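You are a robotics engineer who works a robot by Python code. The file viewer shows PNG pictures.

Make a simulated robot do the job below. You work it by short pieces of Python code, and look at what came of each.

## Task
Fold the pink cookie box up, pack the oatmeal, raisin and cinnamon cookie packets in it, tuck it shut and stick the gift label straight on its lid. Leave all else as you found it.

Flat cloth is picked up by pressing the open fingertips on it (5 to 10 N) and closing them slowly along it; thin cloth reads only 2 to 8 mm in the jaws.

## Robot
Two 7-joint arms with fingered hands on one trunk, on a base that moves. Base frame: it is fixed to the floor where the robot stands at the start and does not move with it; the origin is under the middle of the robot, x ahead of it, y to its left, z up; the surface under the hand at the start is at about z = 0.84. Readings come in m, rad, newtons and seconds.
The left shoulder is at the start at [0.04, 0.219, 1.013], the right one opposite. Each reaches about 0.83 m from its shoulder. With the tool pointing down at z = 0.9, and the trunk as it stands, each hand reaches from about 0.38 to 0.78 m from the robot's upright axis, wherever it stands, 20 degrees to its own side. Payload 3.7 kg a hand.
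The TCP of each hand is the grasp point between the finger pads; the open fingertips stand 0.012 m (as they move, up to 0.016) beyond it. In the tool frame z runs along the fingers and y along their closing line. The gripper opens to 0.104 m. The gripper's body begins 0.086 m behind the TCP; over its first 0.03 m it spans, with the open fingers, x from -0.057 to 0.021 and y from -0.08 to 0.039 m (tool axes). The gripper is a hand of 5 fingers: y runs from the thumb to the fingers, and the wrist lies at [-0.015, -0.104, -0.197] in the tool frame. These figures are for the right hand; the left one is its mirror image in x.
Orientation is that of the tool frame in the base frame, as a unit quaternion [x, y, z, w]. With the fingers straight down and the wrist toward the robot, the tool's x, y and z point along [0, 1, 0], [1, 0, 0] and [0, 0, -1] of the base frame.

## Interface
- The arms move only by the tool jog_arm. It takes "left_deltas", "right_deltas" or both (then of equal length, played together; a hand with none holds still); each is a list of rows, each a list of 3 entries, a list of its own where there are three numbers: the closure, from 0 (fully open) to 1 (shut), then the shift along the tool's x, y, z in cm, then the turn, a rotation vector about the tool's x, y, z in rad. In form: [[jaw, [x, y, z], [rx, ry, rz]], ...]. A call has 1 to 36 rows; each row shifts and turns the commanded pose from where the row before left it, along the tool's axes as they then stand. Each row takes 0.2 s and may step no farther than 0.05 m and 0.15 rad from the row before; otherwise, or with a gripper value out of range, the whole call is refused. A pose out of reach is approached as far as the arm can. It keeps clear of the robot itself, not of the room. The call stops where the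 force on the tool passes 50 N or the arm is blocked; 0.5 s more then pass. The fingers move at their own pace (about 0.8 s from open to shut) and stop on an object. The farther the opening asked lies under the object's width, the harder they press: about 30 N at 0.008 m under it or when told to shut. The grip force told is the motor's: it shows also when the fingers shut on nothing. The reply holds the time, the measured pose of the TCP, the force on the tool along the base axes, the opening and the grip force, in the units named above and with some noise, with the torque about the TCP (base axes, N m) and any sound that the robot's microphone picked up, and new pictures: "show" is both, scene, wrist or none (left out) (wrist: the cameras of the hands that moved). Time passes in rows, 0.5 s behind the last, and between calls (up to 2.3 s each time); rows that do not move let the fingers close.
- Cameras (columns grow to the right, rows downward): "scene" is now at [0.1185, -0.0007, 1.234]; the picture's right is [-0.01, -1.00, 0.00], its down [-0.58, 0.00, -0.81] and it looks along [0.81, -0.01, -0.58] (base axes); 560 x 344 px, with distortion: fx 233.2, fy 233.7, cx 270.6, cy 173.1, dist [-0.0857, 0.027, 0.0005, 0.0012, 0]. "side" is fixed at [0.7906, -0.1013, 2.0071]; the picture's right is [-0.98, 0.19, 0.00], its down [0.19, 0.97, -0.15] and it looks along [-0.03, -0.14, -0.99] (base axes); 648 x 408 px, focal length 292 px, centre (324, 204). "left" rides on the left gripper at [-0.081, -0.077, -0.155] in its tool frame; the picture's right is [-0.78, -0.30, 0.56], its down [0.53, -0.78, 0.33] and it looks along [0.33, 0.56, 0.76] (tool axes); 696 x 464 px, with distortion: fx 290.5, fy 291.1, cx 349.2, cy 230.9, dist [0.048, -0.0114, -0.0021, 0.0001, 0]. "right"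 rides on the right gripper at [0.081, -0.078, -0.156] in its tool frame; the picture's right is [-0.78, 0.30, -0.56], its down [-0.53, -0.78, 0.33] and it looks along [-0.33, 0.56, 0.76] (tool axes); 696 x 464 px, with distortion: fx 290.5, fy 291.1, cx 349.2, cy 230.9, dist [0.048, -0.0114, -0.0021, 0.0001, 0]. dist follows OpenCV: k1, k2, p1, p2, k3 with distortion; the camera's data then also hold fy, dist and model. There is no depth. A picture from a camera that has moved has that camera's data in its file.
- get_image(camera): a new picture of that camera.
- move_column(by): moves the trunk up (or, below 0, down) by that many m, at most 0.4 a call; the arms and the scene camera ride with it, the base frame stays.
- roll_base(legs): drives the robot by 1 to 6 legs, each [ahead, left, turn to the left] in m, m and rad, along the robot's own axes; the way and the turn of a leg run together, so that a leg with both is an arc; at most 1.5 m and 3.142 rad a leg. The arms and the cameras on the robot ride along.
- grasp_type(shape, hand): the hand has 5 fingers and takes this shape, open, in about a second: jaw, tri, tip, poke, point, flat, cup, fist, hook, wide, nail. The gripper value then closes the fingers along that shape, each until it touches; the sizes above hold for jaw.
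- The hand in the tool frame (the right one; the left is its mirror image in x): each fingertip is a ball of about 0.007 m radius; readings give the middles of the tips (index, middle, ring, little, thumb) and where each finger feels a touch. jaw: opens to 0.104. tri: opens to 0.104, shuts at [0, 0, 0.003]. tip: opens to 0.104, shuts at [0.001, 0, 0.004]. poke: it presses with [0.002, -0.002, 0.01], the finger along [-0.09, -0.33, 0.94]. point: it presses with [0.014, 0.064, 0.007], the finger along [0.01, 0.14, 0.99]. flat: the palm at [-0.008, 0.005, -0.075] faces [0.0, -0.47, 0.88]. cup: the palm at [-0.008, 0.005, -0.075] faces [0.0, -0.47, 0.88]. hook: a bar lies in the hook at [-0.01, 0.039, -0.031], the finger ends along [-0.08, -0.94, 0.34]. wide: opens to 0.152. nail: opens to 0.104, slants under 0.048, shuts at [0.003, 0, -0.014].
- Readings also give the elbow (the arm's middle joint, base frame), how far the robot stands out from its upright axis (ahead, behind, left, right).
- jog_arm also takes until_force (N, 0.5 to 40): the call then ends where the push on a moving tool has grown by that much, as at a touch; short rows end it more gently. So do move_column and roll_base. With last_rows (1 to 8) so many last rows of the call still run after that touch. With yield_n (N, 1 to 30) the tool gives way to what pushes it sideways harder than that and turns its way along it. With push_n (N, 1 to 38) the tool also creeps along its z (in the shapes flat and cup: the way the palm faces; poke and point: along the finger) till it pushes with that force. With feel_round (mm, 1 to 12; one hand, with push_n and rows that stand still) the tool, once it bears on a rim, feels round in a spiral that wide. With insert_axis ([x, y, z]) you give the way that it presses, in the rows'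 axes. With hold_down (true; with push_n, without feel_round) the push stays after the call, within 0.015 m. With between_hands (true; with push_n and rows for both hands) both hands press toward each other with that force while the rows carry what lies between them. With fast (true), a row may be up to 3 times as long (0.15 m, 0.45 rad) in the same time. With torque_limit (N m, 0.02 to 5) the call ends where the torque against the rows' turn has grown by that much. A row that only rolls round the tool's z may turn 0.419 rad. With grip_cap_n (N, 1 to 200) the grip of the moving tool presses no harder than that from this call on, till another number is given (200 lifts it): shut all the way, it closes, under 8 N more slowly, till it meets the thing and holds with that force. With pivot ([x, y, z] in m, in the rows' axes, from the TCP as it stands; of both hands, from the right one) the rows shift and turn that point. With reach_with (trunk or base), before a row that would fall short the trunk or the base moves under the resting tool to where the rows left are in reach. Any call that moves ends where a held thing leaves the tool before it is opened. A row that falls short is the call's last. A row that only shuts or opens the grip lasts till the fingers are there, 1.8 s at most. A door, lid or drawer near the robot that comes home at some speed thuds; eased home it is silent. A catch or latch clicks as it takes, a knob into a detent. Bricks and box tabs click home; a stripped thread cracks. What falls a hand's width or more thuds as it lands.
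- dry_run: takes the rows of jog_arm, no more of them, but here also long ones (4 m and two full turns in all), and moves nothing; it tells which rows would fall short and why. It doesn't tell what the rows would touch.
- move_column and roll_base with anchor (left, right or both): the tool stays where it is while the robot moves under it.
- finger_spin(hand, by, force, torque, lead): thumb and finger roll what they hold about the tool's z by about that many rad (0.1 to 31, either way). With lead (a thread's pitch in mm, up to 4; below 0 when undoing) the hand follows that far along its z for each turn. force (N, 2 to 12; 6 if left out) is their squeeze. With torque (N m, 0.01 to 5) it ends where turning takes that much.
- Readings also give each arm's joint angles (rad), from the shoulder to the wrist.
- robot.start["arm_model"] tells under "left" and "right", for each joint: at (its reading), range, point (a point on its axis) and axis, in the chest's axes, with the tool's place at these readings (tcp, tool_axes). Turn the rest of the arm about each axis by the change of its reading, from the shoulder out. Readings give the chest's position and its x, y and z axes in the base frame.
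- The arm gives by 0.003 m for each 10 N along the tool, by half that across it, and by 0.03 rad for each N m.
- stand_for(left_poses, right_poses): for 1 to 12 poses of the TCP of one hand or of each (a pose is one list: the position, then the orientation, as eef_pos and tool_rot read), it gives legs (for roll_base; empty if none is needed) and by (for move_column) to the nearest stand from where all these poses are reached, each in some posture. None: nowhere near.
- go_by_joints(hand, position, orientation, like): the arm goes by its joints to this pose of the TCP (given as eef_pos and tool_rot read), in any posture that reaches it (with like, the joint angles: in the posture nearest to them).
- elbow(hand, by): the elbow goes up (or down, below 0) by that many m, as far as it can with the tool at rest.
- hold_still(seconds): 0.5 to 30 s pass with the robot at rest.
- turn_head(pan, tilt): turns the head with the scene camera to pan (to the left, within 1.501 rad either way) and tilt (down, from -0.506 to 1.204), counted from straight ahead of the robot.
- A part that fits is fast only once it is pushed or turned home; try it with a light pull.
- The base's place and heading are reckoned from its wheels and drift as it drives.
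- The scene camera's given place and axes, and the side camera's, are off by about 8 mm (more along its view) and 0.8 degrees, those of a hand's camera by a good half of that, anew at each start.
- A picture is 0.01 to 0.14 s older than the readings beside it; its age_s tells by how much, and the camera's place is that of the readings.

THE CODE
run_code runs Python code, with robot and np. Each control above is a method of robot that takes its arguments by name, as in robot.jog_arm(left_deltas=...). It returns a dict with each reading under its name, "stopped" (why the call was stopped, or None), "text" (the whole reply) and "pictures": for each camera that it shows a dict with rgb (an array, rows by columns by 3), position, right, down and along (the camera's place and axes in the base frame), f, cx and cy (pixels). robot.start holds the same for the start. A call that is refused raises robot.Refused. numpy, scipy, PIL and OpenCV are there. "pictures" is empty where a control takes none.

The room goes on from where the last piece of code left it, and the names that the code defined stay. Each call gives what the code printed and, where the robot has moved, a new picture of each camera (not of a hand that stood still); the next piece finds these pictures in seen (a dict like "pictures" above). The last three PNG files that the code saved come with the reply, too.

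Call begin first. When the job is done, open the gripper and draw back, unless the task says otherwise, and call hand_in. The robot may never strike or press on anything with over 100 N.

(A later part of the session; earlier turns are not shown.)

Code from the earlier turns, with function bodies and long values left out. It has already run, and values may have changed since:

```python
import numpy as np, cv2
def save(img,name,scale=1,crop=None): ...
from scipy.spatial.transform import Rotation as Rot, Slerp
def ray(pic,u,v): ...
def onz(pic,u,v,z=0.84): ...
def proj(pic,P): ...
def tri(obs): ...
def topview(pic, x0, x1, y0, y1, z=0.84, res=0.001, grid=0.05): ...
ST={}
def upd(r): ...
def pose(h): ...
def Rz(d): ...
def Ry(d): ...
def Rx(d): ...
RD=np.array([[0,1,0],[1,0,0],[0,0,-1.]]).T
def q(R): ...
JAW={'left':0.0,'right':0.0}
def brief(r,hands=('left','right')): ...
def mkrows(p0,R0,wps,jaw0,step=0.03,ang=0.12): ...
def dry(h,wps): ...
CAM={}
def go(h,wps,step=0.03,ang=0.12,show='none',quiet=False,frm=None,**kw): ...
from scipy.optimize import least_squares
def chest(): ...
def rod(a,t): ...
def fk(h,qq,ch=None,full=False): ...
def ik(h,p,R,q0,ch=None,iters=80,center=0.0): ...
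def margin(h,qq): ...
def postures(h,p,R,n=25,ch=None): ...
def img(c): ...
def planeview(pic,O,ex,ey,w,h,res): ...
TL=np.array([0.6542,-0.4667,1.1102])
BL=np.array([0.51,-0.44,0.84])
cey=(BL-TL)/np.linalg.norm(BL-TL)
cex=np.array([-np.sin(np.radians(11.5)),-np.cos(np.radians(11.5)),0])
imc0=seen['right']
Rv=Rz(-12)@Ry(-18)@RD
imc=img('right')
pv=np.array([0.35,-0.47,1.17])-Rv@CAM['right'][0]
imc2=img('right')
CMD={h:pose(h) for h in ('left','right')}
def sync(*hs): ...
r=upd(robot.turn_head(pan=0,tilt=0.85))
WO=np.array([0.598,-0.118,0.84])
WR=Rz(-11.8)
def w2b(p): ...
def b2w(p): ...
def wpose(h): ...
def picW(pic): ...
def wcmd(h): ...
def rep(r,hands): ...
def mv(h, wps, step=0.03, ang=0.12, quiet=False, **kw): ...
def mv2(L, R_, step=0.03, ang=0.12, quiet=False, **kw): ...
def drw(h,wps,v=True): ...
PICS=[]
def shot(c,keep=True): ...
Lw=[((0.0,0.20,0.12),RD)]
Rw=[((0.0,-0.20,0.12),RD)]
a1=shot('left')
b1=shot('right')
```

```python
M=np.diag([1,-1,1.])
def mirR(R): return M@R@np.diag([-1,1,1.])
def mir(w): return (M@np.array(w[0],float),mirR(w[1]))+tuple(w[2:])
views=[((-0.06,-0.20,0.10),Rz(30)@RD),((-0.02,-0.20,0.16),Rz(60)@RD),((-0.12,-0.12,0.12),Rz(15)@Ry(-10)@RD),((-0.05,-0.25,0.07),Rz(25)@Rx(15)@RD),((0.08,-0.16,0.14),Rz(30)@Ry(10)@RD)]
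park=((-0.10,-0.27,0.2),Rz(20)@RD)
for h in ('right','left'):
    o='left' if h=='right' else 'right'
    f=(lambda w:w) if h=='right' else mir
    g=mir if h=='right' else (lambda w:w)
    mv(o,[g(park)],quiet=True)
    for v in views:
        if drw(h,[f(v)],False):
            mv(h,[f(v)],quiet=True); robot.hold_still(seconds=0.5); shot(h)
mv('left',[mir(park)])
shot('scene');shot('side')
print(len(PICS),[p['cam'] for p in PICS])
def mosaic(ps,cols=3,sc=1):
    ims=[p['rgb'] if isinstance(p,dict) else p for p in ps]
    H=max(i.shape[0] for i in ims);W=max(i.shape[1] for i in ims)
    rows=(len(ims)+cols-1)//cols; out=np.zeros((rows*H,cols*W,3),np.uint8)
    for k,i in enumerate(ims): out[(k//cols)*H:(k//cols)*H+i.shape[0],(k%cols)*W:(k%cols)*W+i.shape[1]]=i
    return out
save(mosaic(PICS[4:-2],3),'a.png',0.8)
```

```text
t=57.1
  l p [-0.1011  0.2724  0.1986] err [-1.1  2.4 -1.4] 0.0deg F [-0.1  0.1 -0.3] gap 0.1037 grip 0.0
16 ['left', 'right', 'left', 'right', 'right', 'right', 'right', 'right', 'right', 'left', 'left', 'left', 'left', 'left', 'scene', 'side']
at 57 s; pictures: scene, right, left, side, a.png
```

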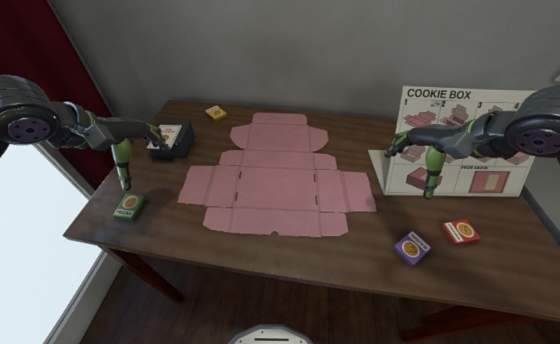

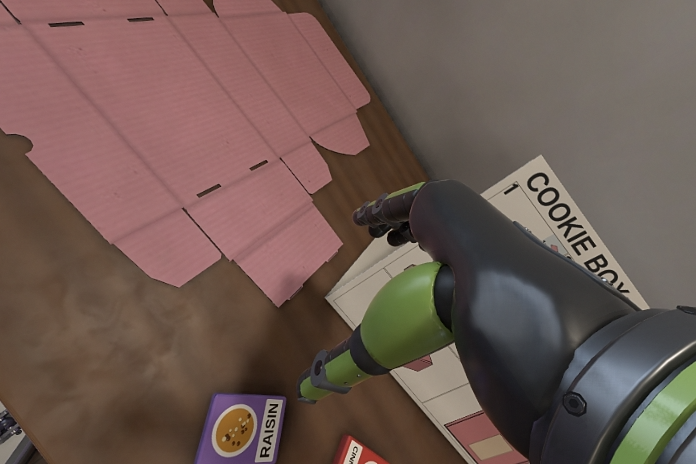

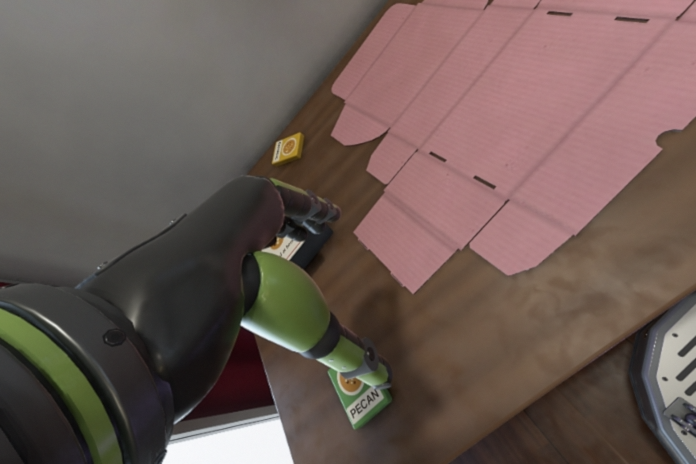

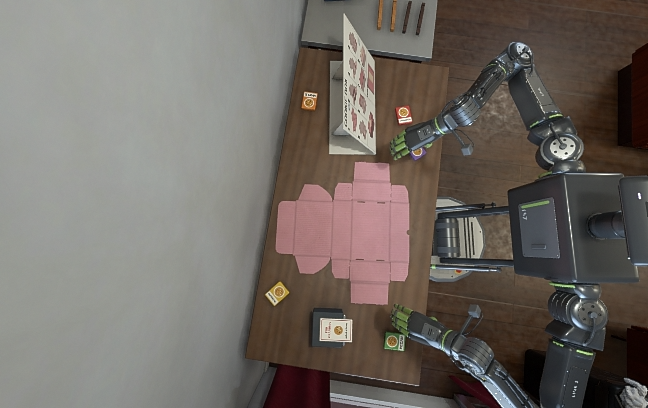

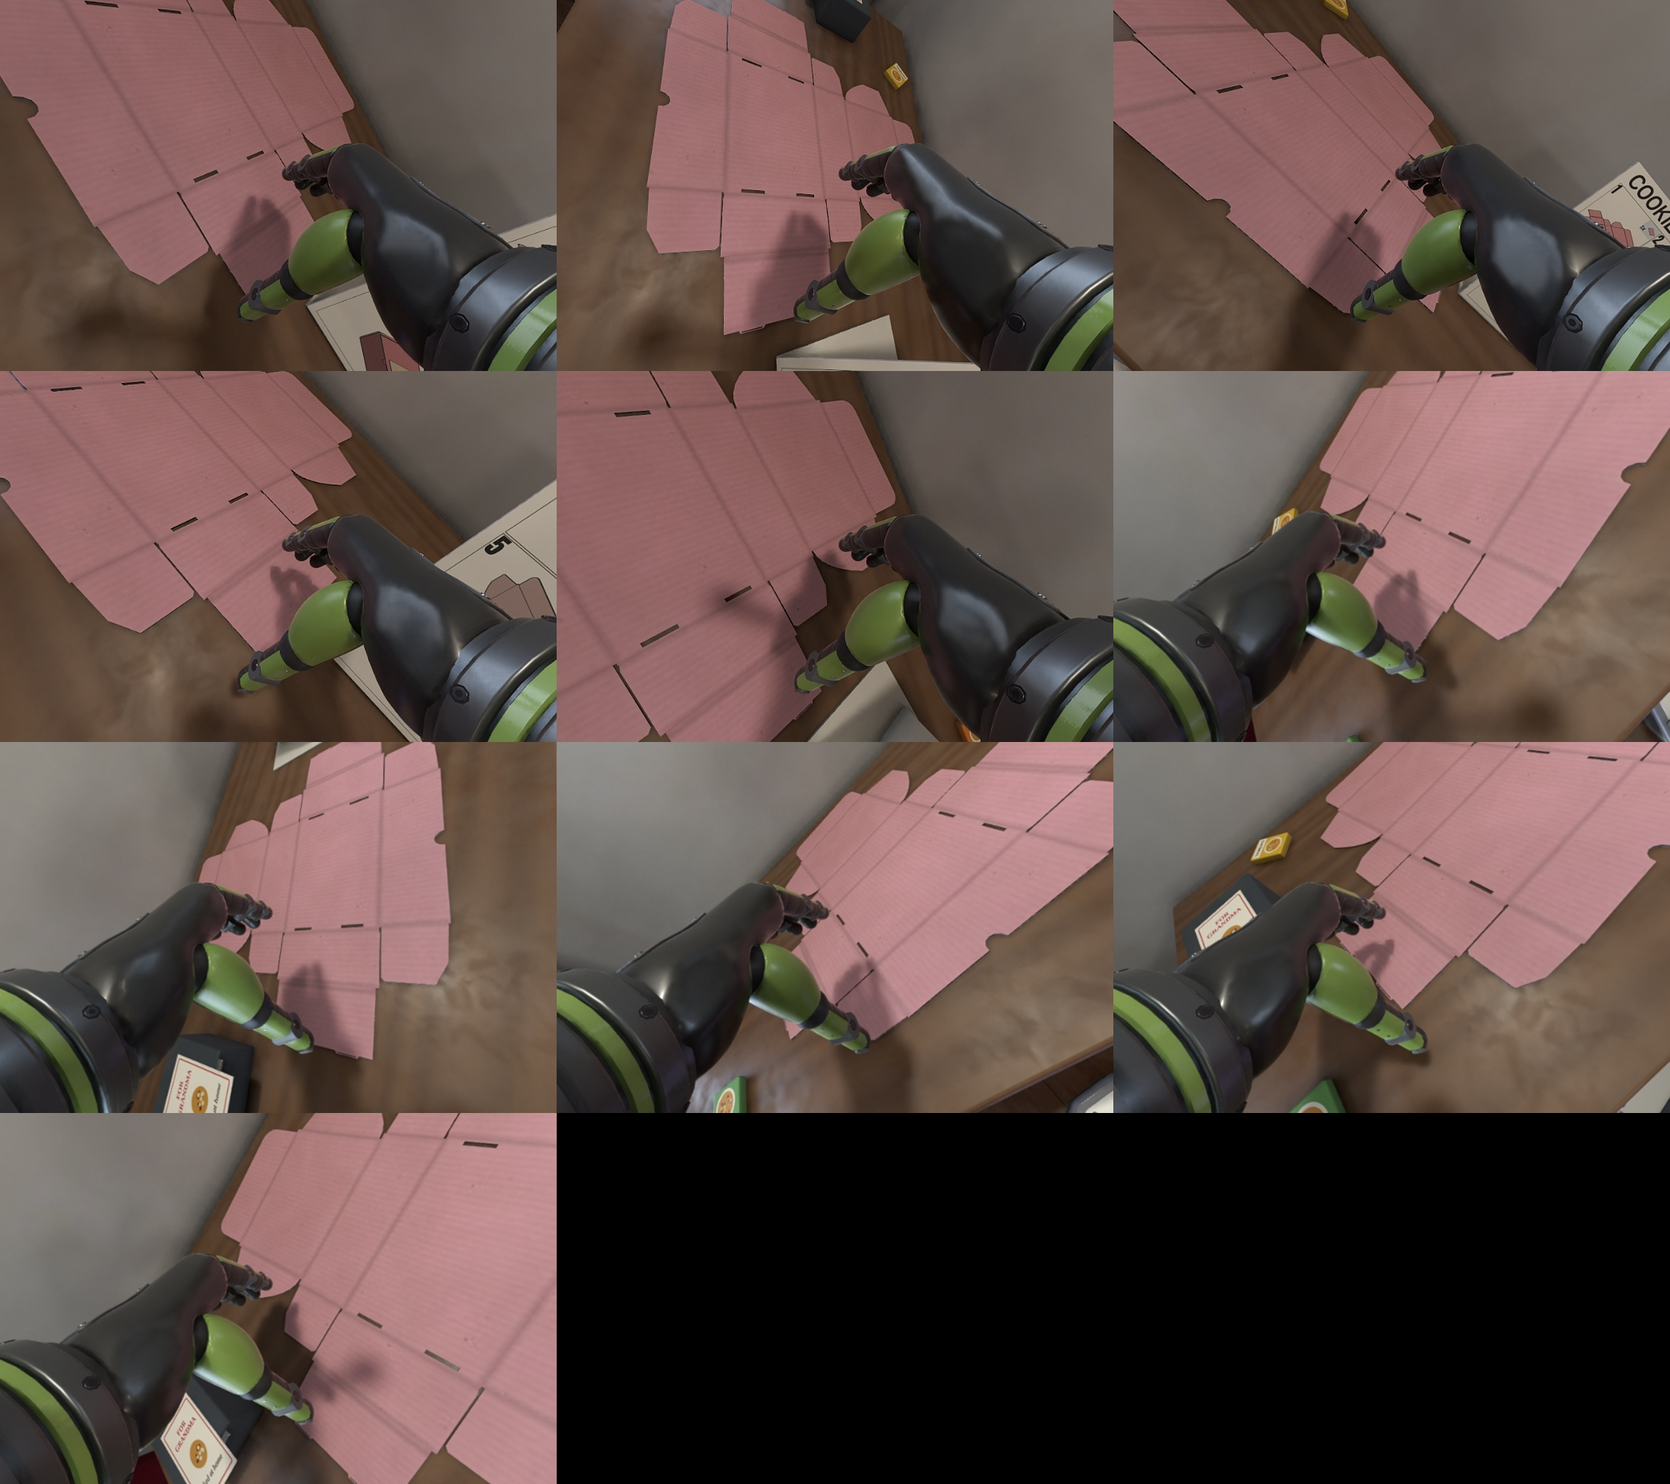

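```python
def remap_pts(pic,P,shape):
    Rm=np.array([pic['right'],pic['down'],pic['along']])
    Q=(P-pic['position'])@Rm.T
    a=Q[:,0]/Q[:,2]; b=Q[:,1]/Q[:,2]
    k1,k2,p1,p2,k3=pic.get('dist',np.zeros(5))
    r2=a*a+b*b; s=1+k1*r2+k2*r2*r2+k3*r2**3
    ad=a*s+2*p1*a*b+p2*(r2+2*a*a); bd=b*s+p1*(r2+2*b*b)+2*p2*a*b
    u=pic['f']*ad+pic['cx']; v=pic.get('fy',pic['f'])*bd+pic['cy']
    bad=(Q[:,2]<0.01)|(r2>3); u[bad]=-1;v[bad]=-1
    return u.reshape(shape).astype(np.float32),v.reshape(shape).astype(np.float32)
def patch(pic,c,half,res=0.0005):
    n=int(half/res); a=np.arange(-n,n+1)*res
    X,Y=np.meshgrid(c[0]-a,c[1]-a,indexing='ij')
    u,v=remap_pts(pic,np.stack([X.ravel(),Y.ravel(),np.full(X.size,c[2])],1),X.shape)
    H,W=pic['rgb'].shape[:2]
    ok=(u>0)&(v>0)&(u<W-1)&(v<H-1)
    return cv2.remap(pic['rgb'],u,v,cv2.INTER_CUBIC)[:,:,0].astype(np.float32),ok
F0={'sRb':(0.042,-0.1205),'sRf':(-0.038,-0.1185),'sLb':(0.055,0.115),'sLf':(-0.025,0.116),'notch':(-0.135,0.0),
'sideRf':(-0.071,-0.281),'sideRb':(0.069,-0.284),'sideLf':(-0.052,0.279),'sideLb':(0.088,0.278),
'dustR':(0.27,-0.187),'dustL':(0.287,0.174),'earRb':(0.14,-0.19),'earLb':(0.155,0.18),'tuckR':(0.37,-0.112),'tuckL':(0.38,0.097),
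'cutRf':(-0.075,-0.125),'cutLf':(-0.062,0.123),'cutRb':(0.079,-0.128),'cutLb':(0.092,0.122),'lidR':(0.157,-0.125),'lidL':(0.168,0.115),'earRf':(-0.138,-0.185),'earLf':(-0.122,0.186),'nRf':(-0.078,-0.195),'nLf':(-0.062,0.195)}
HP=[p for p in PICS if p['cam'] in('left','right')]
def handfree(p,c):
    u,v=proj(p,c)[0]
    if p['cam']=='left': u=696-u
    return not((u>330 and v>160) or (u>275 and v>320))
OBS=[]
for nm,c in F0.items():
    c=np.array([*c,0.002]); cand=[]
    for i,p in enumerate(HP):
        t,ok=patch(p,c,0.02)
        if ok.all() and handfree(p,c): 
            d=p['position']-c; cand.append((np.linalg.norm(d)**2/d[2]*(1 if p['cam']=='right' else 1.1),i))
    if len(cand)<3: print('few',nm); continue
    i0=min(cand)[1]; T,_=patch(HP[i0],c,0.02)
    for _,i in cand:
        I,ok=patch(HP[i],c,0.04)
        m=cv2.matchTemplate(I,T,cv2.TM_CCOEFF_NORMED); k=np.unravel_index(m.argmax(),m.shape)
        if m.max()<0.88 or min(k)==0 or max(k)==m.shape[0]-1: continue
        da=0.5*(m[k[0]-1,k[1]]-m[k[0]+1,k[1]])/(m[k[0]-1,k[1]]-2*m[k]+m[k[0]+1,k[1]]); db=0.5*(m[k[0],k[1]-1]-m[k[0],k[1]+1])/(m[k[0],k[1]-1]-2*m[k]+m[k[0],k[1]+1])
        n=(m.shape[0]-1)/2
        P=c-np.array([(k[0]+da-n),(k[1]+db-n),0])*0.0005
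        OBS.append((nm,i,proj(HP[i],P)[0]))
names=sorted(set(o[0] for o in OBS)); print(len(OBS),len(names))
def corr(p,x):
    o=dict(p); Rm=np.array([p['right'],p['down'],p['along']]).T
    o['position']=p['position']+Rm@x[:3]; R2=Rm@Rot.from_rotvec(x[3:6]).as_matrix()
    o['right'],o['down'],o['along']=R2.T; return o
def resid(x):
    cx={'left':x[:6],'right':x[6:12]}; P=x[12:12+3*len(names)].reshape(-1,3); pe=x[12+3*len(names):].reshape(-1,6)
    ps=[corr(p,cx[p['cam']]+pe[i]) for i,p in enumerate(HP)]
    e=[proj(ps[i],P[names.index(nm)])[0]-uv for nm,i,uv in OBS]
    return np.r_[np.ravel(e)/0.5,x[:3]/0.004,x[3:6]/0.008,x[6:9]/0.004,x[9:12]/0.008,(pe[:,:3]/0.0005).ravel(),(pe[:,3:]/0.002).ravel()]
x0=np.r_[np.zeros(12),np.array([[*F0[n],0.002] for n in names]).ravel(),np.zeros(6*len(HP))]
sol=least_squares(resid,x0,loss='soft_l1',x_scale=0.003,max_nfev=30)
x=sol.x; e=resid(x)[:2*len(OBS)]*0.5
print('rms px',np.sqrt(np.mean(e**2)),'med',np.median(abs(e)))
CC={'left':x[:6].copy(),'right':x[6:12].copy()}; print(CC)
FP={n:x[12+3*i:15+3*i] for i,n in enumerate(names)}
for n in names: print(n,FP[n],sum(o[0]==n for o in OBS))
```

```text
few sideRf
few sideRb
few sideLf
few sideLb
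125 21
rms px 0.10687307464720736 med 0.06600866055796928
{'left': array([ 0.0031,  0.0005, -0.0116, -0.0027,  0.0047,  0.004 ]), 'right': array([ 0.0017, -0.0031, -0.0035, -0.0033, -0.0008, -0.0048])}
cutLb [0.0831 0.1202 0.0038] 7
cutLf [-0.071   0.1173  0.0038] 8
cutRb [ 0.0797 -0.1269  0.0036] 4
cutRf [-0.0754 -0.1241 -0.0083] 1
dustL [0.2806 0.1669 0.004 ] 6
dustR [ 0.2715 -0.1857  0.0044] 6
earLb [0.1481 0.1738 0.0043] 5
earLf [-0.1315  0.1848  0.0049] 4
earRb [ 0.141  -0.1889  0.0044] 4
earRf [-0.1374 -0.1852  0.0037] 4
lidL [0.1605 0.1126 0.0034] 9
lidR [ 0.1068 -0.1196  0.1041] 1
nLf [-0.07    0.1935  0.0037] 6
nRf [-0.0768 -0.1952  0.0038] 5
notch [-0.1354  0.0013  0.0044] 4
sLb [0.0452 0.1132 0.004 ] 9
sLf [-0.0337  0.1099  0.0041] 10
sRb [ 0.0625 -0.1231 -0.1467] 1
sRf [-0.0381 -0.1172  0.0042] 9
tuckL [0.3738 0.0936 0.004 ] 11
tuckR [ 0.3713 -0.1096  0.0043] 11
at 57 s; pictures: none, as the robot has not moved
```

```python
HPc=[corr(p,CC[p['cam']]) for p in HP]
def fused(ps,x0,x1,y0,y1,z,res):
    xs=np.arange(x1,x0,-res); ys=np.arange(y1,y0,-res); X,Y=np.meshgrid(xs,ys,indexing='ij')
    P=np.stack([X.ravel(),Y.ravel(),np.full(X.size,z)],1); acc=np.zeros(X.shape+(3,)); ws=np.zeros(X.shape)
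    for p in ps:
        u,v=remap_pts(p,P,X.shape); uu=696-u if p['cam']=='left' else u
        ok=(u>1)&(v>1)&(u<694)&(v<462)&~(((uu>340)&(v>170))|((uu>285)&(v>320)))
        d=np.linalg.norm(P-p['position'],axis=1).reshape(X.shape); w=ok/d**6
        im=cv2.remap(p['rgb'],u,v,cv2.INTER_CUBIC).astype(float)*(1.2 if p['cam']=='right' else 1)
        acc+=im*w[...,None]; ws+=w
    return np.clip(acc/(ws[...,None]+1e-9),0,255).astype(np.uint8)
REF=fused(HPc,-0.2,0.42,-0.33,0.33,0.004,0.0005)
save(REF,'a.png')
# scene and side cameras against the fused view
def fitfixed(p):
    obs=[]
    G=REF[:,:,0].astype(np.float32)
    for nm,c in F0.items():
        i=int(round((0.42-c[0])/0.0005)); j=int(round((0.33-c[1])/0.0005)); n=50
        T=cv2.GaussianBlur(G,(0,0),4)[i-n:i+n+1,j-n:j+n+1]
        I,ok=patch(p,np.array([*c,0.004]),0.06)
        m=cv2.matchTemplate(I,T,cv2.TM_CCOEFF_NORMED); k=np.unravel_index(m.argmax(),m.shape); nn=(m.shape[0]-1)/2
        if m.max()>0.85: obs.append((np.array([*c,0.004]),proj(p,np.array([*c,0.004])-np.array([k[0]-nn,k[1]-nn,0])*0.0005)[0]))
    f=lambda x:np.r_[np.ravel([proj(corr(p,x),P)[0]-uv for P,uv in obs])/0.3,x[:3]/0.01,x[3:]/0.012]
    s=least_squares(f,np.zeros(6),loss='cauchy',x_scale=0.01,f_scale=2); print(len(obs),s.x,np.median(abs(f(s.x)[:-6]))*0.3); return s.x
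CC['scene']=fitfixed(PICS[-2]); CC['side']=fitfixed(PICS[-1])
def shot(c):
    r=upd(robot.get_image(camera=c)); p=picW(r['pictures'][c]); p['cam']=c
    return corr(p,CC[c])
def last(c):
    p=picW(seen[c]); p['cam']=c; return corr(p,CC[c])
```

```text
25 [-0.0031  0.001   0.0098 -0.0048 -0.0055 -0.0101] 0.09055456648577831
22 [-0.001   0.0078  0.0018 -0.0031 -0.0016 -0.0073] 0.10752357103204702
at 57 s; pictures: a.png
```

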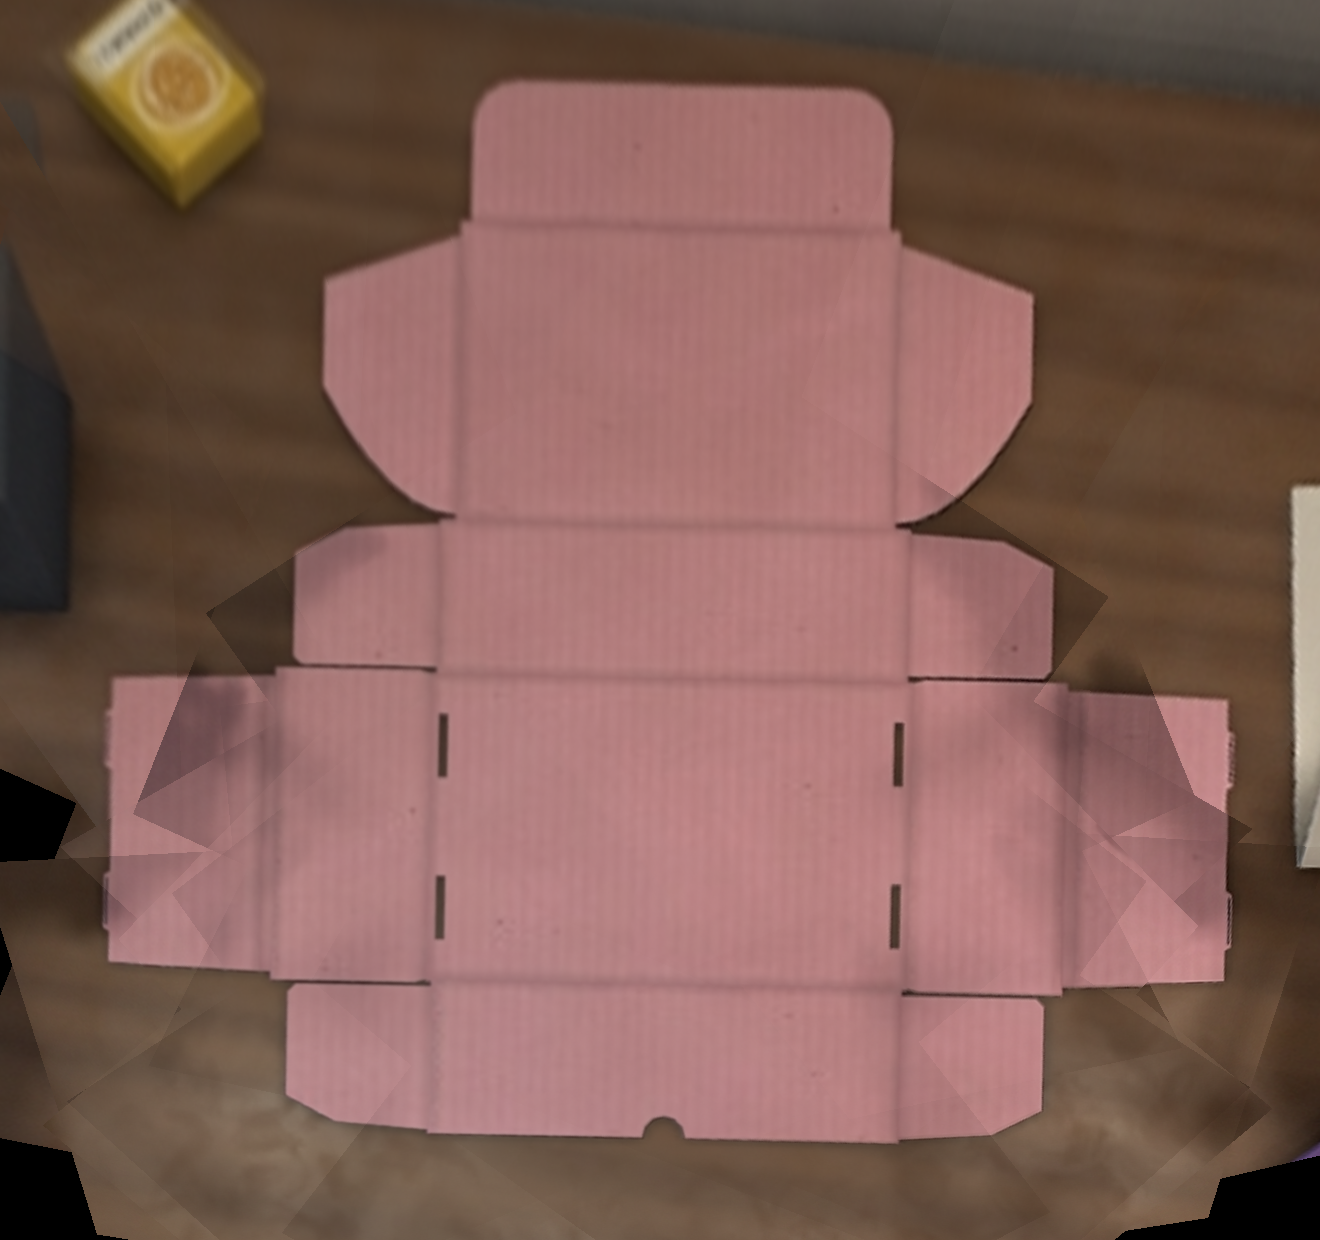

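```python
WO=w2b([0.00475,-0.0045,0]); WR=WR@Rz(-1.13); print(WO)
# left camera looks at the right hand from the side
Rl=Rz(-115)@Ry(-35)@RD
pl=np.array([-0.10,0.16,0.30])-Rl@CAM['left'][0]; print(pl,Rl@CAM['left'][1])
Rl=Rz(-75)@Ry(-35)@RD
pl=np.array([-0.12,0.19,0.27])-Rl@CAM['left'][0]; print(pl,Rl@CAM['left'][1])
pr=np.array([-0.09,-0.10,0.18])
if drw('left',[(pl,Rl)]) and drw('right',[(pr,RD)]):
    mv2([(pl,Rl)],[(pr,RD)])
    ims=[]
    SH={}
    for shp,js in (('nail',(0,0.55,0.75,1)),('poke',(0,)),('point',(0,)),('jaw',(0,1))):
        r=upd(robot.grasp_type(shape=shp,hand='right')); JAW['right']=0
        for j in js:
            if j>0: r=mv('right',[(pr,RD,j,1),(pr,RD,j,3)],quiet=True)
            p=shot('left'); SH[shp,j]=p; print(shp,j,ST['right_finger_gap'],ST['right_fingertips'])
            ims.append(planeview(p,pr+np.array([0.09,0,0.12]),np.array([-1.,0,0]),np.array([0,0,-1.]),0.19,0.15,0.0005))
    save(mosaic(ims,4),'a.png')
```

```text
[ 0.6017 -0.1234  0.84  ]
[-0.0902 -0.0112  0.2146] [[-0.7364  0.6724 -0.0746]
 [ 0.257   0.176  -0.9502]
 [-0.6259 -0.719  -0.3024]]
[-0.0024  0.0651  0.1846] [[-0.7293  0.4019  0.5537]
 [-0.2765  0.567  -0.7759]
 [-0.6259 -0.719  -0.3024]]
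left every row is in reach
right every row is in reach
t=60.3
  l p [-0.0016  0.0642  0.1834] err [ 0.7 -0.9 -1.2] 0.2deg F [0.9 0.  0.4] gap 0.1037 grip 0.1
  r p [-0.0907 -0.0995  0.1823] err [-0.7  0.5  2.3] 0.1deg F [ 0.7 -0.9 -0.1] gap 0.1034 grip 0.1
nail 0 0.1036 [[-0.0001, 0.0573, 0.0026], [-0.0088, -0.0049, -0.0457], [-0.0256, -0.0072, -0.0533], [-0.0362, -0.0092, -0.0575], [-0.0011, -0.0584, 0.0021]]
nail 0.55 0.0468 [[0.001, 0.0314, -0.0144], [-0.0096, -0.0039, -0.0469], [-0.0248, -0.0067, -0.0566], [-0.0363, -0.0082, -0.0617], [0.0008, -0.0312, -0.0149]]
nail 0.75 0.0259 [[0.0024, 0.02, -0.0135], [-0.0096, -0.0039, -0.0469], [-0.0251, -0.0071, -0.055], [-0.0362, -0.0083, -0.0623], [0.002, -0.0207, -0.0151]]
nail 1 0.0 [[0.0047, 0.0026, -0.0128], [-0.0077, -0.0035, -0.0529], [-0.026, -0.0076, -0.0609], [-0.0354, -0.0081, -0.0662], [0.0009, -0.0061, -0.0155]]
poke 0 0.0 [[0.0008, 0.0053, 0.0051], [-0.0093, -0.004, -0.0457], [-0.026, -0.0071, -0.0517], [-0.0382, -0.0091, -0.0556], [0.0105, -0.0007, -0.0377]]
point 0 0.0 [[0.0141, 0.0655, -0.0009], [-0.0098, -0.007, -0.056], [-0.025, -0.0111, -0.0556], [-0.0378, -0.0112, -0.0613], [0.018, 0.0329, -0.0273]]
jaw 0 0.0962 [[0.0061, 0.0543, 0.0046], [-0.011, 0.0554, 0.0037], [-0.0276, 0.0548, 0.0005], [-0.0424, 0.0483, -0.0154], [0.0015, -0.0527, 0.0027]]
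jaw 1 0.013 [[0.0061, 0.0414, 0.0043], [-0.0104, 0.0034, 0.0036], [-0.0276, 0.0111, 0.0], [-0.0423, 0.014, -0.0118], [0.0, -0.0029, 0.0025]]
at 78 s; pictures: scene, right, left, side, a.png
```

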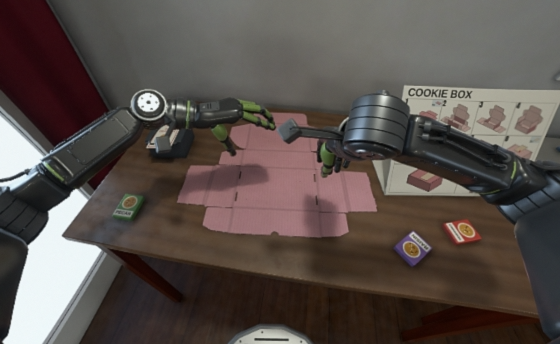

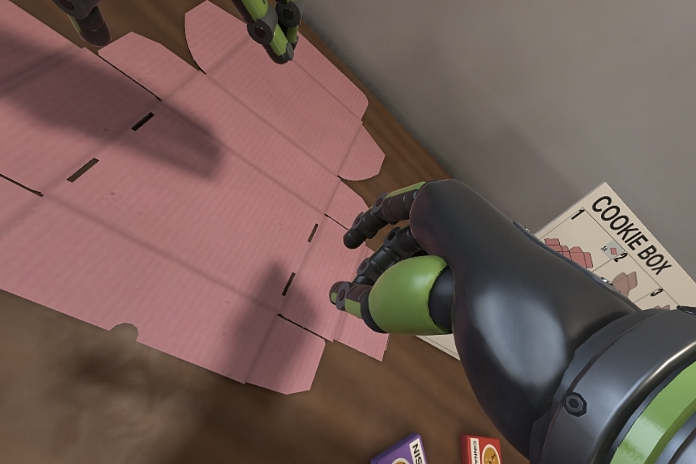

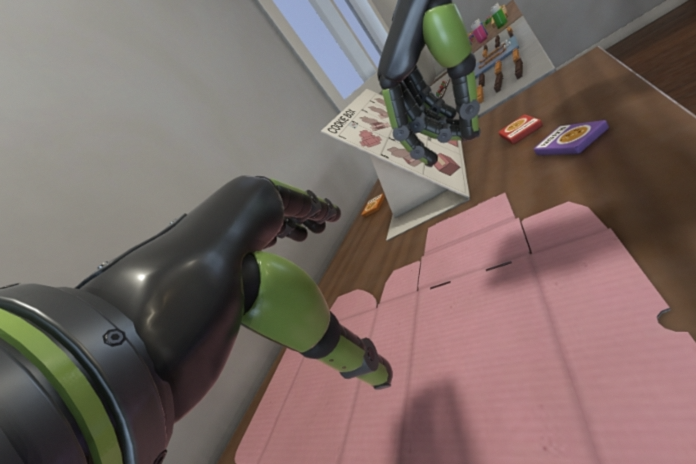

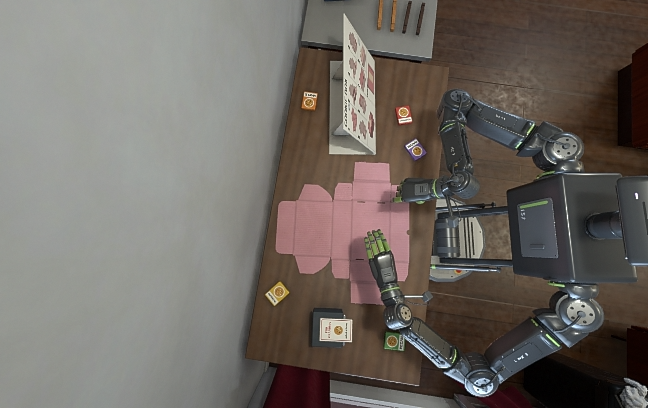

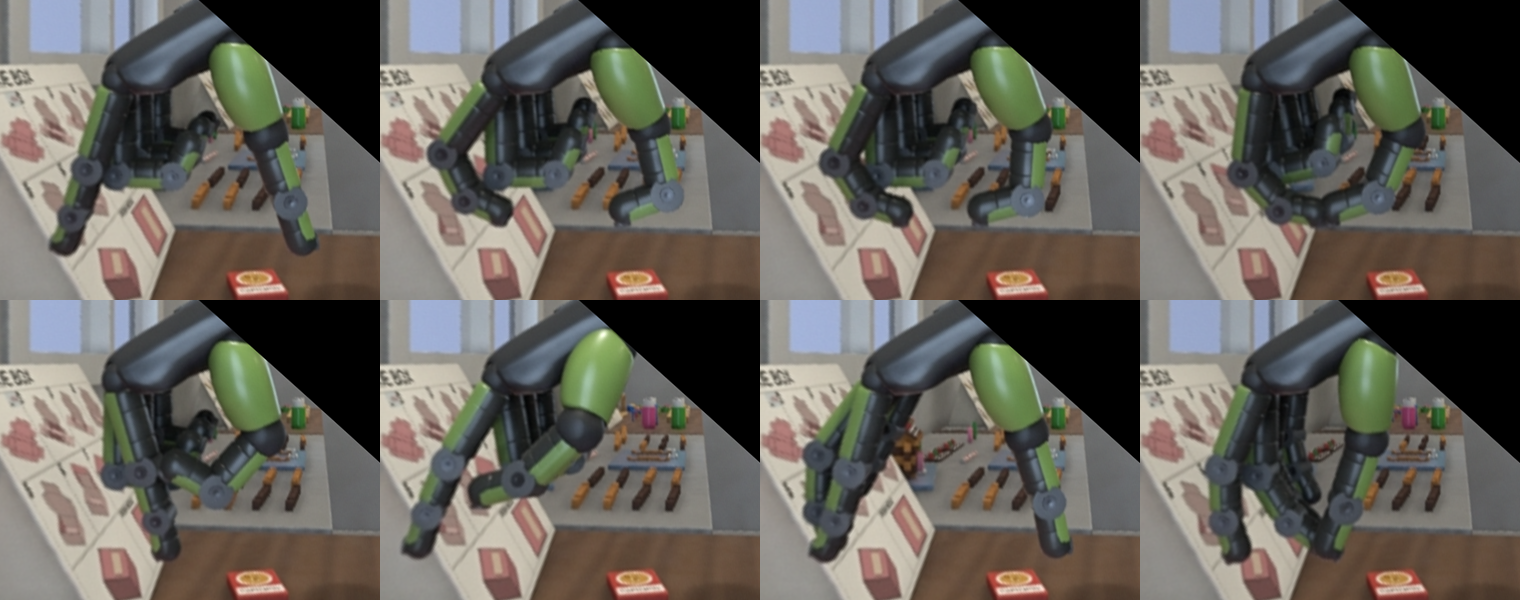

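```python
def shape(h,s):
    r=upd(robot.grasp_type(shape=s,hand=h)); JAW[h]=0; return r
def setjaw(h,j,n=3,**kw):
    p,R=wcmd(h); return mv(h,[(p,R,j,1),(p,R,j,n)],quiet=True,**kw)
def tips(h):
    p,R=wpose(h); return p+np.array(ST[h+'_fingertips'])@R.T
def touch(h,d,f=2.0,step=0.003,**kw):
    p,R=wcmd(h); r=mv(h,[(p+np.array(d),R)],step=step,until_force=f,**kw); return r
def press(h,f,n=6,**kw):
    p,R=wcmd(h); return mv(h,[(p,R,None,n)],push_n=f,**kw)
shape('right','jaw'); shape('right','nail'); setjaw('right',0.55)
Rn=Ry(-8)@RD
mv('right',[((-0.155,-0.07,0.05),Rn)])
RL=Rz(-90)@RD
print(drw('left',[((0.015,0.045,0.06),RL),((0.015,0.045,0.01),RL)]))
mv('left',[((0.015,0.045,0.035),RL)])
r=touch('left',(0,0,-0.03),2)
print(tips('left'))
r=press('left',10,hold_down=True)
print(tips('left'))
print(r['text'])
```

```text
t=84.2
  r p [-0.1586 -0.0704  0.0494] err [-3.6 -0.4 -0.6] 0.3deg F [-0.  -1.1 -0.5] gap 0.0441 grip 0.0
left every row is in reach
True
t=85.8
  l p [0.0128 0.0474 0.0356] err [-2.2  2.4  0.6] 0.3deg F [-0.2  0.4 -0.2] gap 0.1037 grip 0.1
t=87.9 STOP: stopped in row 8 (left hand): the force on the tool changed by as much as was asked; the commanded pose now lies on the row's line, as far along as the tool got
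  l p [0.0154 0.0455 0.0139] err [0. 0. 0.] 0.0deg F [0.3 0.3 2.1] gap 0.1037 grip 0.0
   | left_touch: [-, [0.0091, 0.0616, 0.012], -, -, -]
   | stopped in row 8 (left hand): the force on the tool changed by as much as was asked; the commanded pose now lies on the row's line, as far along as the tool got
[[ 0.0101 -0.0115  0.0107]
 [ 0.0263 -0.0135  0.0103]
 [ 0.0437 -0.0151  0.0146]
 [ 0.058  -0.0118  0.0333]
 [ 0.0154  0.1048  0.0115]]
t=89.2
  l p [0.0155 0.045  0.0129] err [0. 0. 0.] 0.0deg F [-2.2  4.4 10.2] gap 0.1039 grip 0.0
   | left_mean force: [-0.85, 2.22, 7.49]
   | left_touch: [-, [0.0086, 0.0612, 0.0123], -, -, -]
   | right_mean force: [0.01, -0.19, -0.08]
[[ 0.0099 -0.0121  0.0105]
 [ 0.0251 -0.0128  0.0095]
 [ 0.0435 -0.0157  0.0146]
 [ 0.0577 -0.0122  0.0334]
 [ 0.0158  0.1042  0.0097]]
clock: 89.2
left_eef_pos: [0.6269, -0.083, 0.8529]
left_tool_rot: [0.993, -0.114, 0.002, 0.009]
left_contact_force: [-1.2, 4.8, 10.2]
left_mean force: [-0.85, 2.22, 7.49]
left_still pressing with: 10
left_moment: [-0.58, 0.06, -0.1]
left_finger_gap: 0.1039
left_gripper_force: 0.0
left_shape: jaw
left_fingertips: [[-0.0054, 0.057, 0.0034], [0.0097, 0.0577, 0.0045], [0.0282, 0.0606, -0.0005], [0.0425, 0.0574, -0.0192], [0.0001, -0.0593, 0.0022]]
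left_touch: [-, [0.0086, 0.0612, 0.0123], -, -, -]
left_joint angles: [1.236, 0.346, -1.415, 1.031, 1.871, -1.082, -1.121]
left_elbow: [0.4619, 0.2243, 1.094]
right_eef_pos: [0.4321, -0.1574, 0.89]
right_tool_rot: [0.78, 0.622, 0.045, 0.053]
right_contact_force: [-0.2, 0.1, -0.7]
right_mean force: [0.01, -0.19, -0.08]
right_moment: [-0.03, 0.01, -0.01]
right_finger_gap: 0.0441
right_gripper_force: 0.1
right_shape: nail
right_fingertips: [[0.0012, 0.0305, -0.0145], [-0.0089, -0.0044, -0.0475], [-0.0255, -0.0063, -0.0562], [-0.037, -0.0086, -0.0625], [0.0009, -0.0313, -0.0144]]
right_joint angles: [0.986, 0.576, -1.531, 2.368, 0.227, -1.817, 1.618]
right_elbow: [0.2779, -0.4351, 1.0377]
left joints allow a turn about the tool's z of: [0.524, -3.316]
trunk travel left (down, up): [-0.428, 0.043]
robot x, y, heading: [0.0801, -0.0134, -0.186]
stands out: [0.619, 0.324, 0.38, 0.436]
chest position: [0.0823, -0.0154, 1.1913]
chest axes: [[0.9825, -0.1864, -0.0011], [0.1864, 0.9825, -0.0005], [0.0011, 0.0003, 1.0]]
head pan, tilt: [0.002, 0.85]
at 89 s; pictures: scene, right, left, side
```

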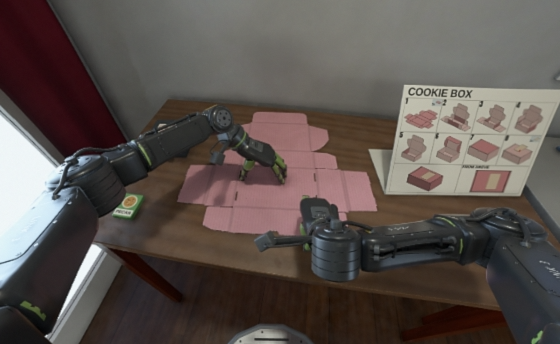

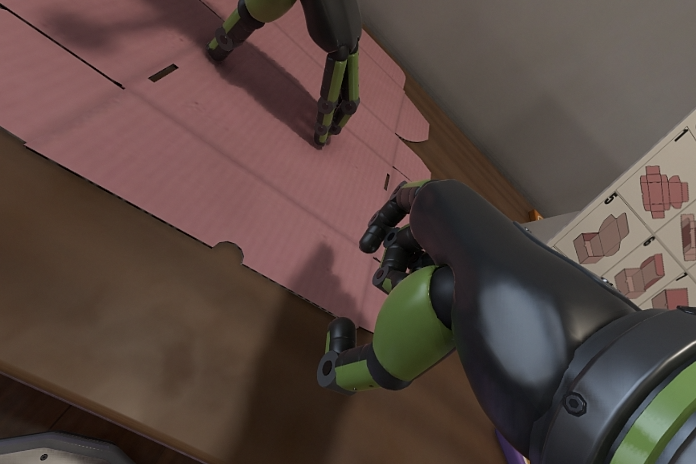

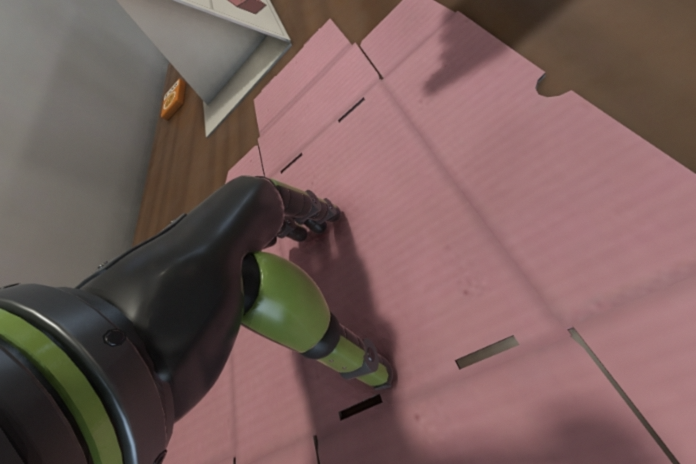

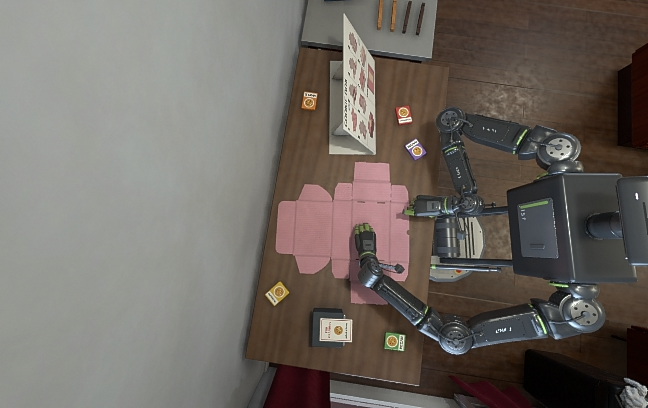

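```python
def fix(h,n=1):
    p,R=wcmd(h)
    for i in range(n):
        sync(h); r=mv(h,[(p,R,None,2)],quiet=True)
    return r
def rotabout(p,R,c,Q): return (np.array(c)+Q@(np.array(p)-np.array(c)),Q@R)
p,R=wcmd('left'); r=mv('left',[rotabout(p,R,tips('left')[1],Rx(-0.9))+(None,2)],quiet=True)
r=press('left',12,hold_down=True); print(r['left_moment'])
mv('right',[((-0.138,-0.07,0.012),Rn)],quiet=True); fix('right')
r=touch('right',(0,0,-0.025),1.5,step=0.002)
print(tips('right'))
```

```text
t=91.3
  l p [0.0159 0.0434 0.0116] err [0. 0. 0.] 0.0deg F [-2.2  2.4 12.3] gap 0.1033 grip 0.0
   | left_mean force: [-1.88, 3.74, 11.48]
   | left_touch: [-, [0.0084, 0.0621, 0.0118], -, -, [0.0004, -0.0591, 0.008]]
   | right_mean force: [-0.1, 0.27, 0.04]
[-0.34, 0.05, -0.09]
t=95.7 STOP: stopped in row 10 (right hand): the force on the tool changed by as much as was asked; the commanded pose now lies on the row's line, as far along as the tool got
  r p [-0.1371 -0.0699 -0.0032] err [0. 0. 0.] 0.0deg F [-0.3  0.7  1.1] gap 0.0463 grip 0.1
   | left_touch: [-, [0.0083, 0.0625, 0.0116], -, -, [-0.0003, -0.0599, 0.0085]]
   | stopped in row 10 (right hand): the force on the tool changed by as much as was asked; the commanded pose now lies on the row's line, as far along as the tool got
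[[-0.1089 -0.0687  0.0154]
 [-0.148  -0.079   0.0432]
 [-0.1511 -0.0956  0.0515]
 [-0.1542 -0.1072  0.0573]
 [-0.1701 -0.0691  0.0067]]
at 96 s; pictures: scene, right, side
```

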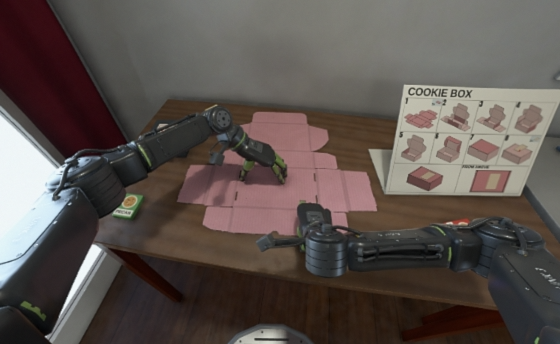

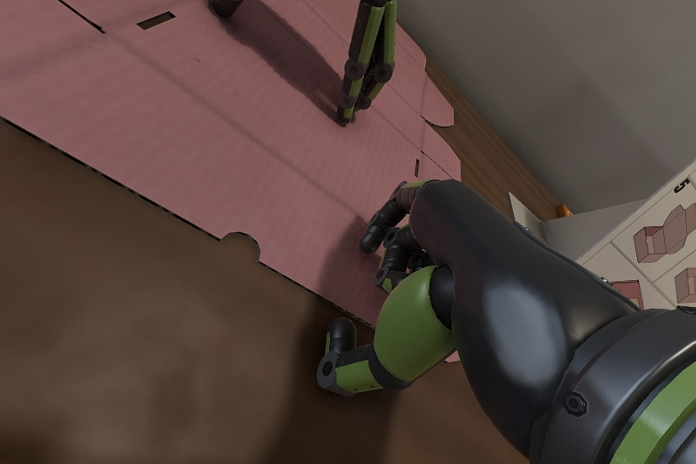

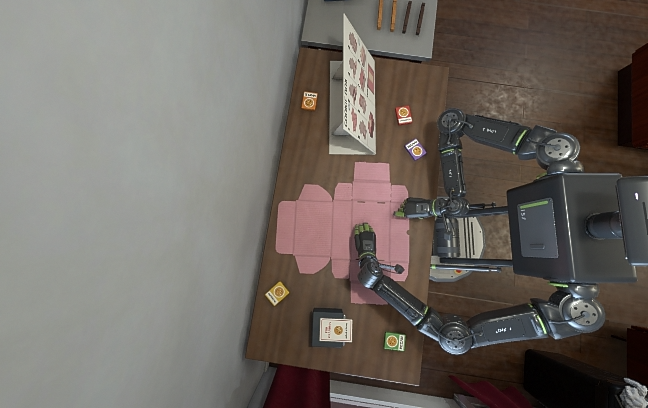

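```python
def rep(r,hands):
    s='t=%.1f'%r['clock']+(' STOP: %s'%r['stopped'][:110] if r['stopped'] else '')
    out=[s]
    for h in hands:
        p,R=wpose(h); pc,Rc=wcmd(h)
        t='  %s p %s'%(h[0],p)
        if np.abs(p-pc).max()>1e-6: t+=' err %s'%np.round((p-pc)*1000,1)
        a=np.degrees(Rot.from_matrix(R.T@Rc).magnitude())
        if a>1: t+=' %.1fdeg'%a
        t+=' F %s'%np.round(WR.T@np.array(r[h+'_contact_force']),1)
        if h+'_mean force' in r: t+=' Fm %s'%np.round(WR.T@np.array(r[h+'_mean force']),1)
        t+=' gap %.4f'%r[h+'_finger_gap']
        if r[h+'_gripper_force']>0.5: t+=' grip %.1f'%r[h+'_gripper_force']
        for l in r['text'].split('\n'):
            if l.startswith(h+'_touch'): t+=' '+l[len(h)+1:]
        out.append(t)
    known=('clock','left_','right_','trunk travel','robot x','stands out','chest ','head pan','left joints allow','right joints allow','stopped')
    for l in r['text'].split('\n'):
        if l.strip() and not l.startswith(known): out.append('\n   | '+l)
    print(''.join(out))
r=press('right',3,n=4)
for i in range(6):
    p,R=wcmd('right')
    r=mv('right',[(p+[0.003,0,0],R,None,1),(p+[0.003,0,0],R,None,2)],push_n=2.5)
    print('    thumb',tips('right')[4],'Lf',np.round(WR.T@np.array(r['left_contact_force']),1))
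    if (WR.T@np.array(r['right_contact_force']))[0]<-7: break
save(shot('right'),'a.png',3,(220,220,480,420))
```

```text
t=97.0  r p [-0.1371 -0.0695 -0.0037] F [-1.2 -1.   2.8] Fm [-0.6 -0.3  2.7] gap 0.0446 touch: [-, -, -, -, [-0.0035, -0.0348, -0.0073]]
t=97.8  r p [-0.1335 -0.0678 -0.0019] F [-1.7 -0.6  3. ] Fm [-1.  -0.3  2.5] gap 0.0464 touch: [-, -, -, -, [-0.0026, -0.0349, -0.0076]]
    thumb [-0.166  -0.0661  0.0077] Lf [ 0.1  2.4 12.4]
t=98.5  r p [-0.1314 -0.0694 -0.0024] F [-1.1 -0.1  1.8] Fm [-0.9 -0.2  2. ] gap 0.0464 touch: [-, -, -, -, [-0.0029, -0.0348, -0.0067]]
    thumb [-0.1639 -0.0677  0.0072] Lf [-1.3  3.4 11.9]
t=99.7  r p [-0.1286 -0.0699 -0.0029] F [-0.3  0.8  1.8] Fm [-0.3  0.6  2.1] gap 0.0464 touch: [-, -, -, -, [-0.0031, -0.0355, -0.0075]]
    thumb [-0.1617 -0.0686  0.0071] Lf [-1.3  3.3 11.1]
t=100.9  r p [-0.1272 -0.0699 -0.0012] F [-4.2 -1.9  1.7] Fm [-3.7 -1.3  2.1] gap 0.0470 touch: [-, -, -, -, [-0.0031, -0.0286, -0.0062]]
    thumb [-0.1598 -0.0691  0.0086] Lf [-1.6  3.1 11.9]
t=102.1  r p [-0.1246 -0.0717 -0.0024] F [-5.9 -0.7  1.7] Fm [-5.9 -1.2  2.2] gap 0.0464 touch: [-, -, -, -, [-0.0017, -0.0289, -0.0064]]
    thumb [-0.158  -0.0706  0.0071] Lf [ 1.1  1.6 11. ]
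t=103.1  r p [-0.1204 -0.0707 -0.0016] F [-5.9 -0.4  0.8] Fm [-5.7 -1.1  0.5] gap 0.0458 touch: [-, -, -, -, [-0.0025, -0.0265, -0.0061]]
    thumb [-0.1539 -0.07    0.0091] Lf [ 1.1  0.2 10. ]
at 103 s; pictures: scene, right, left, side, a.png
```

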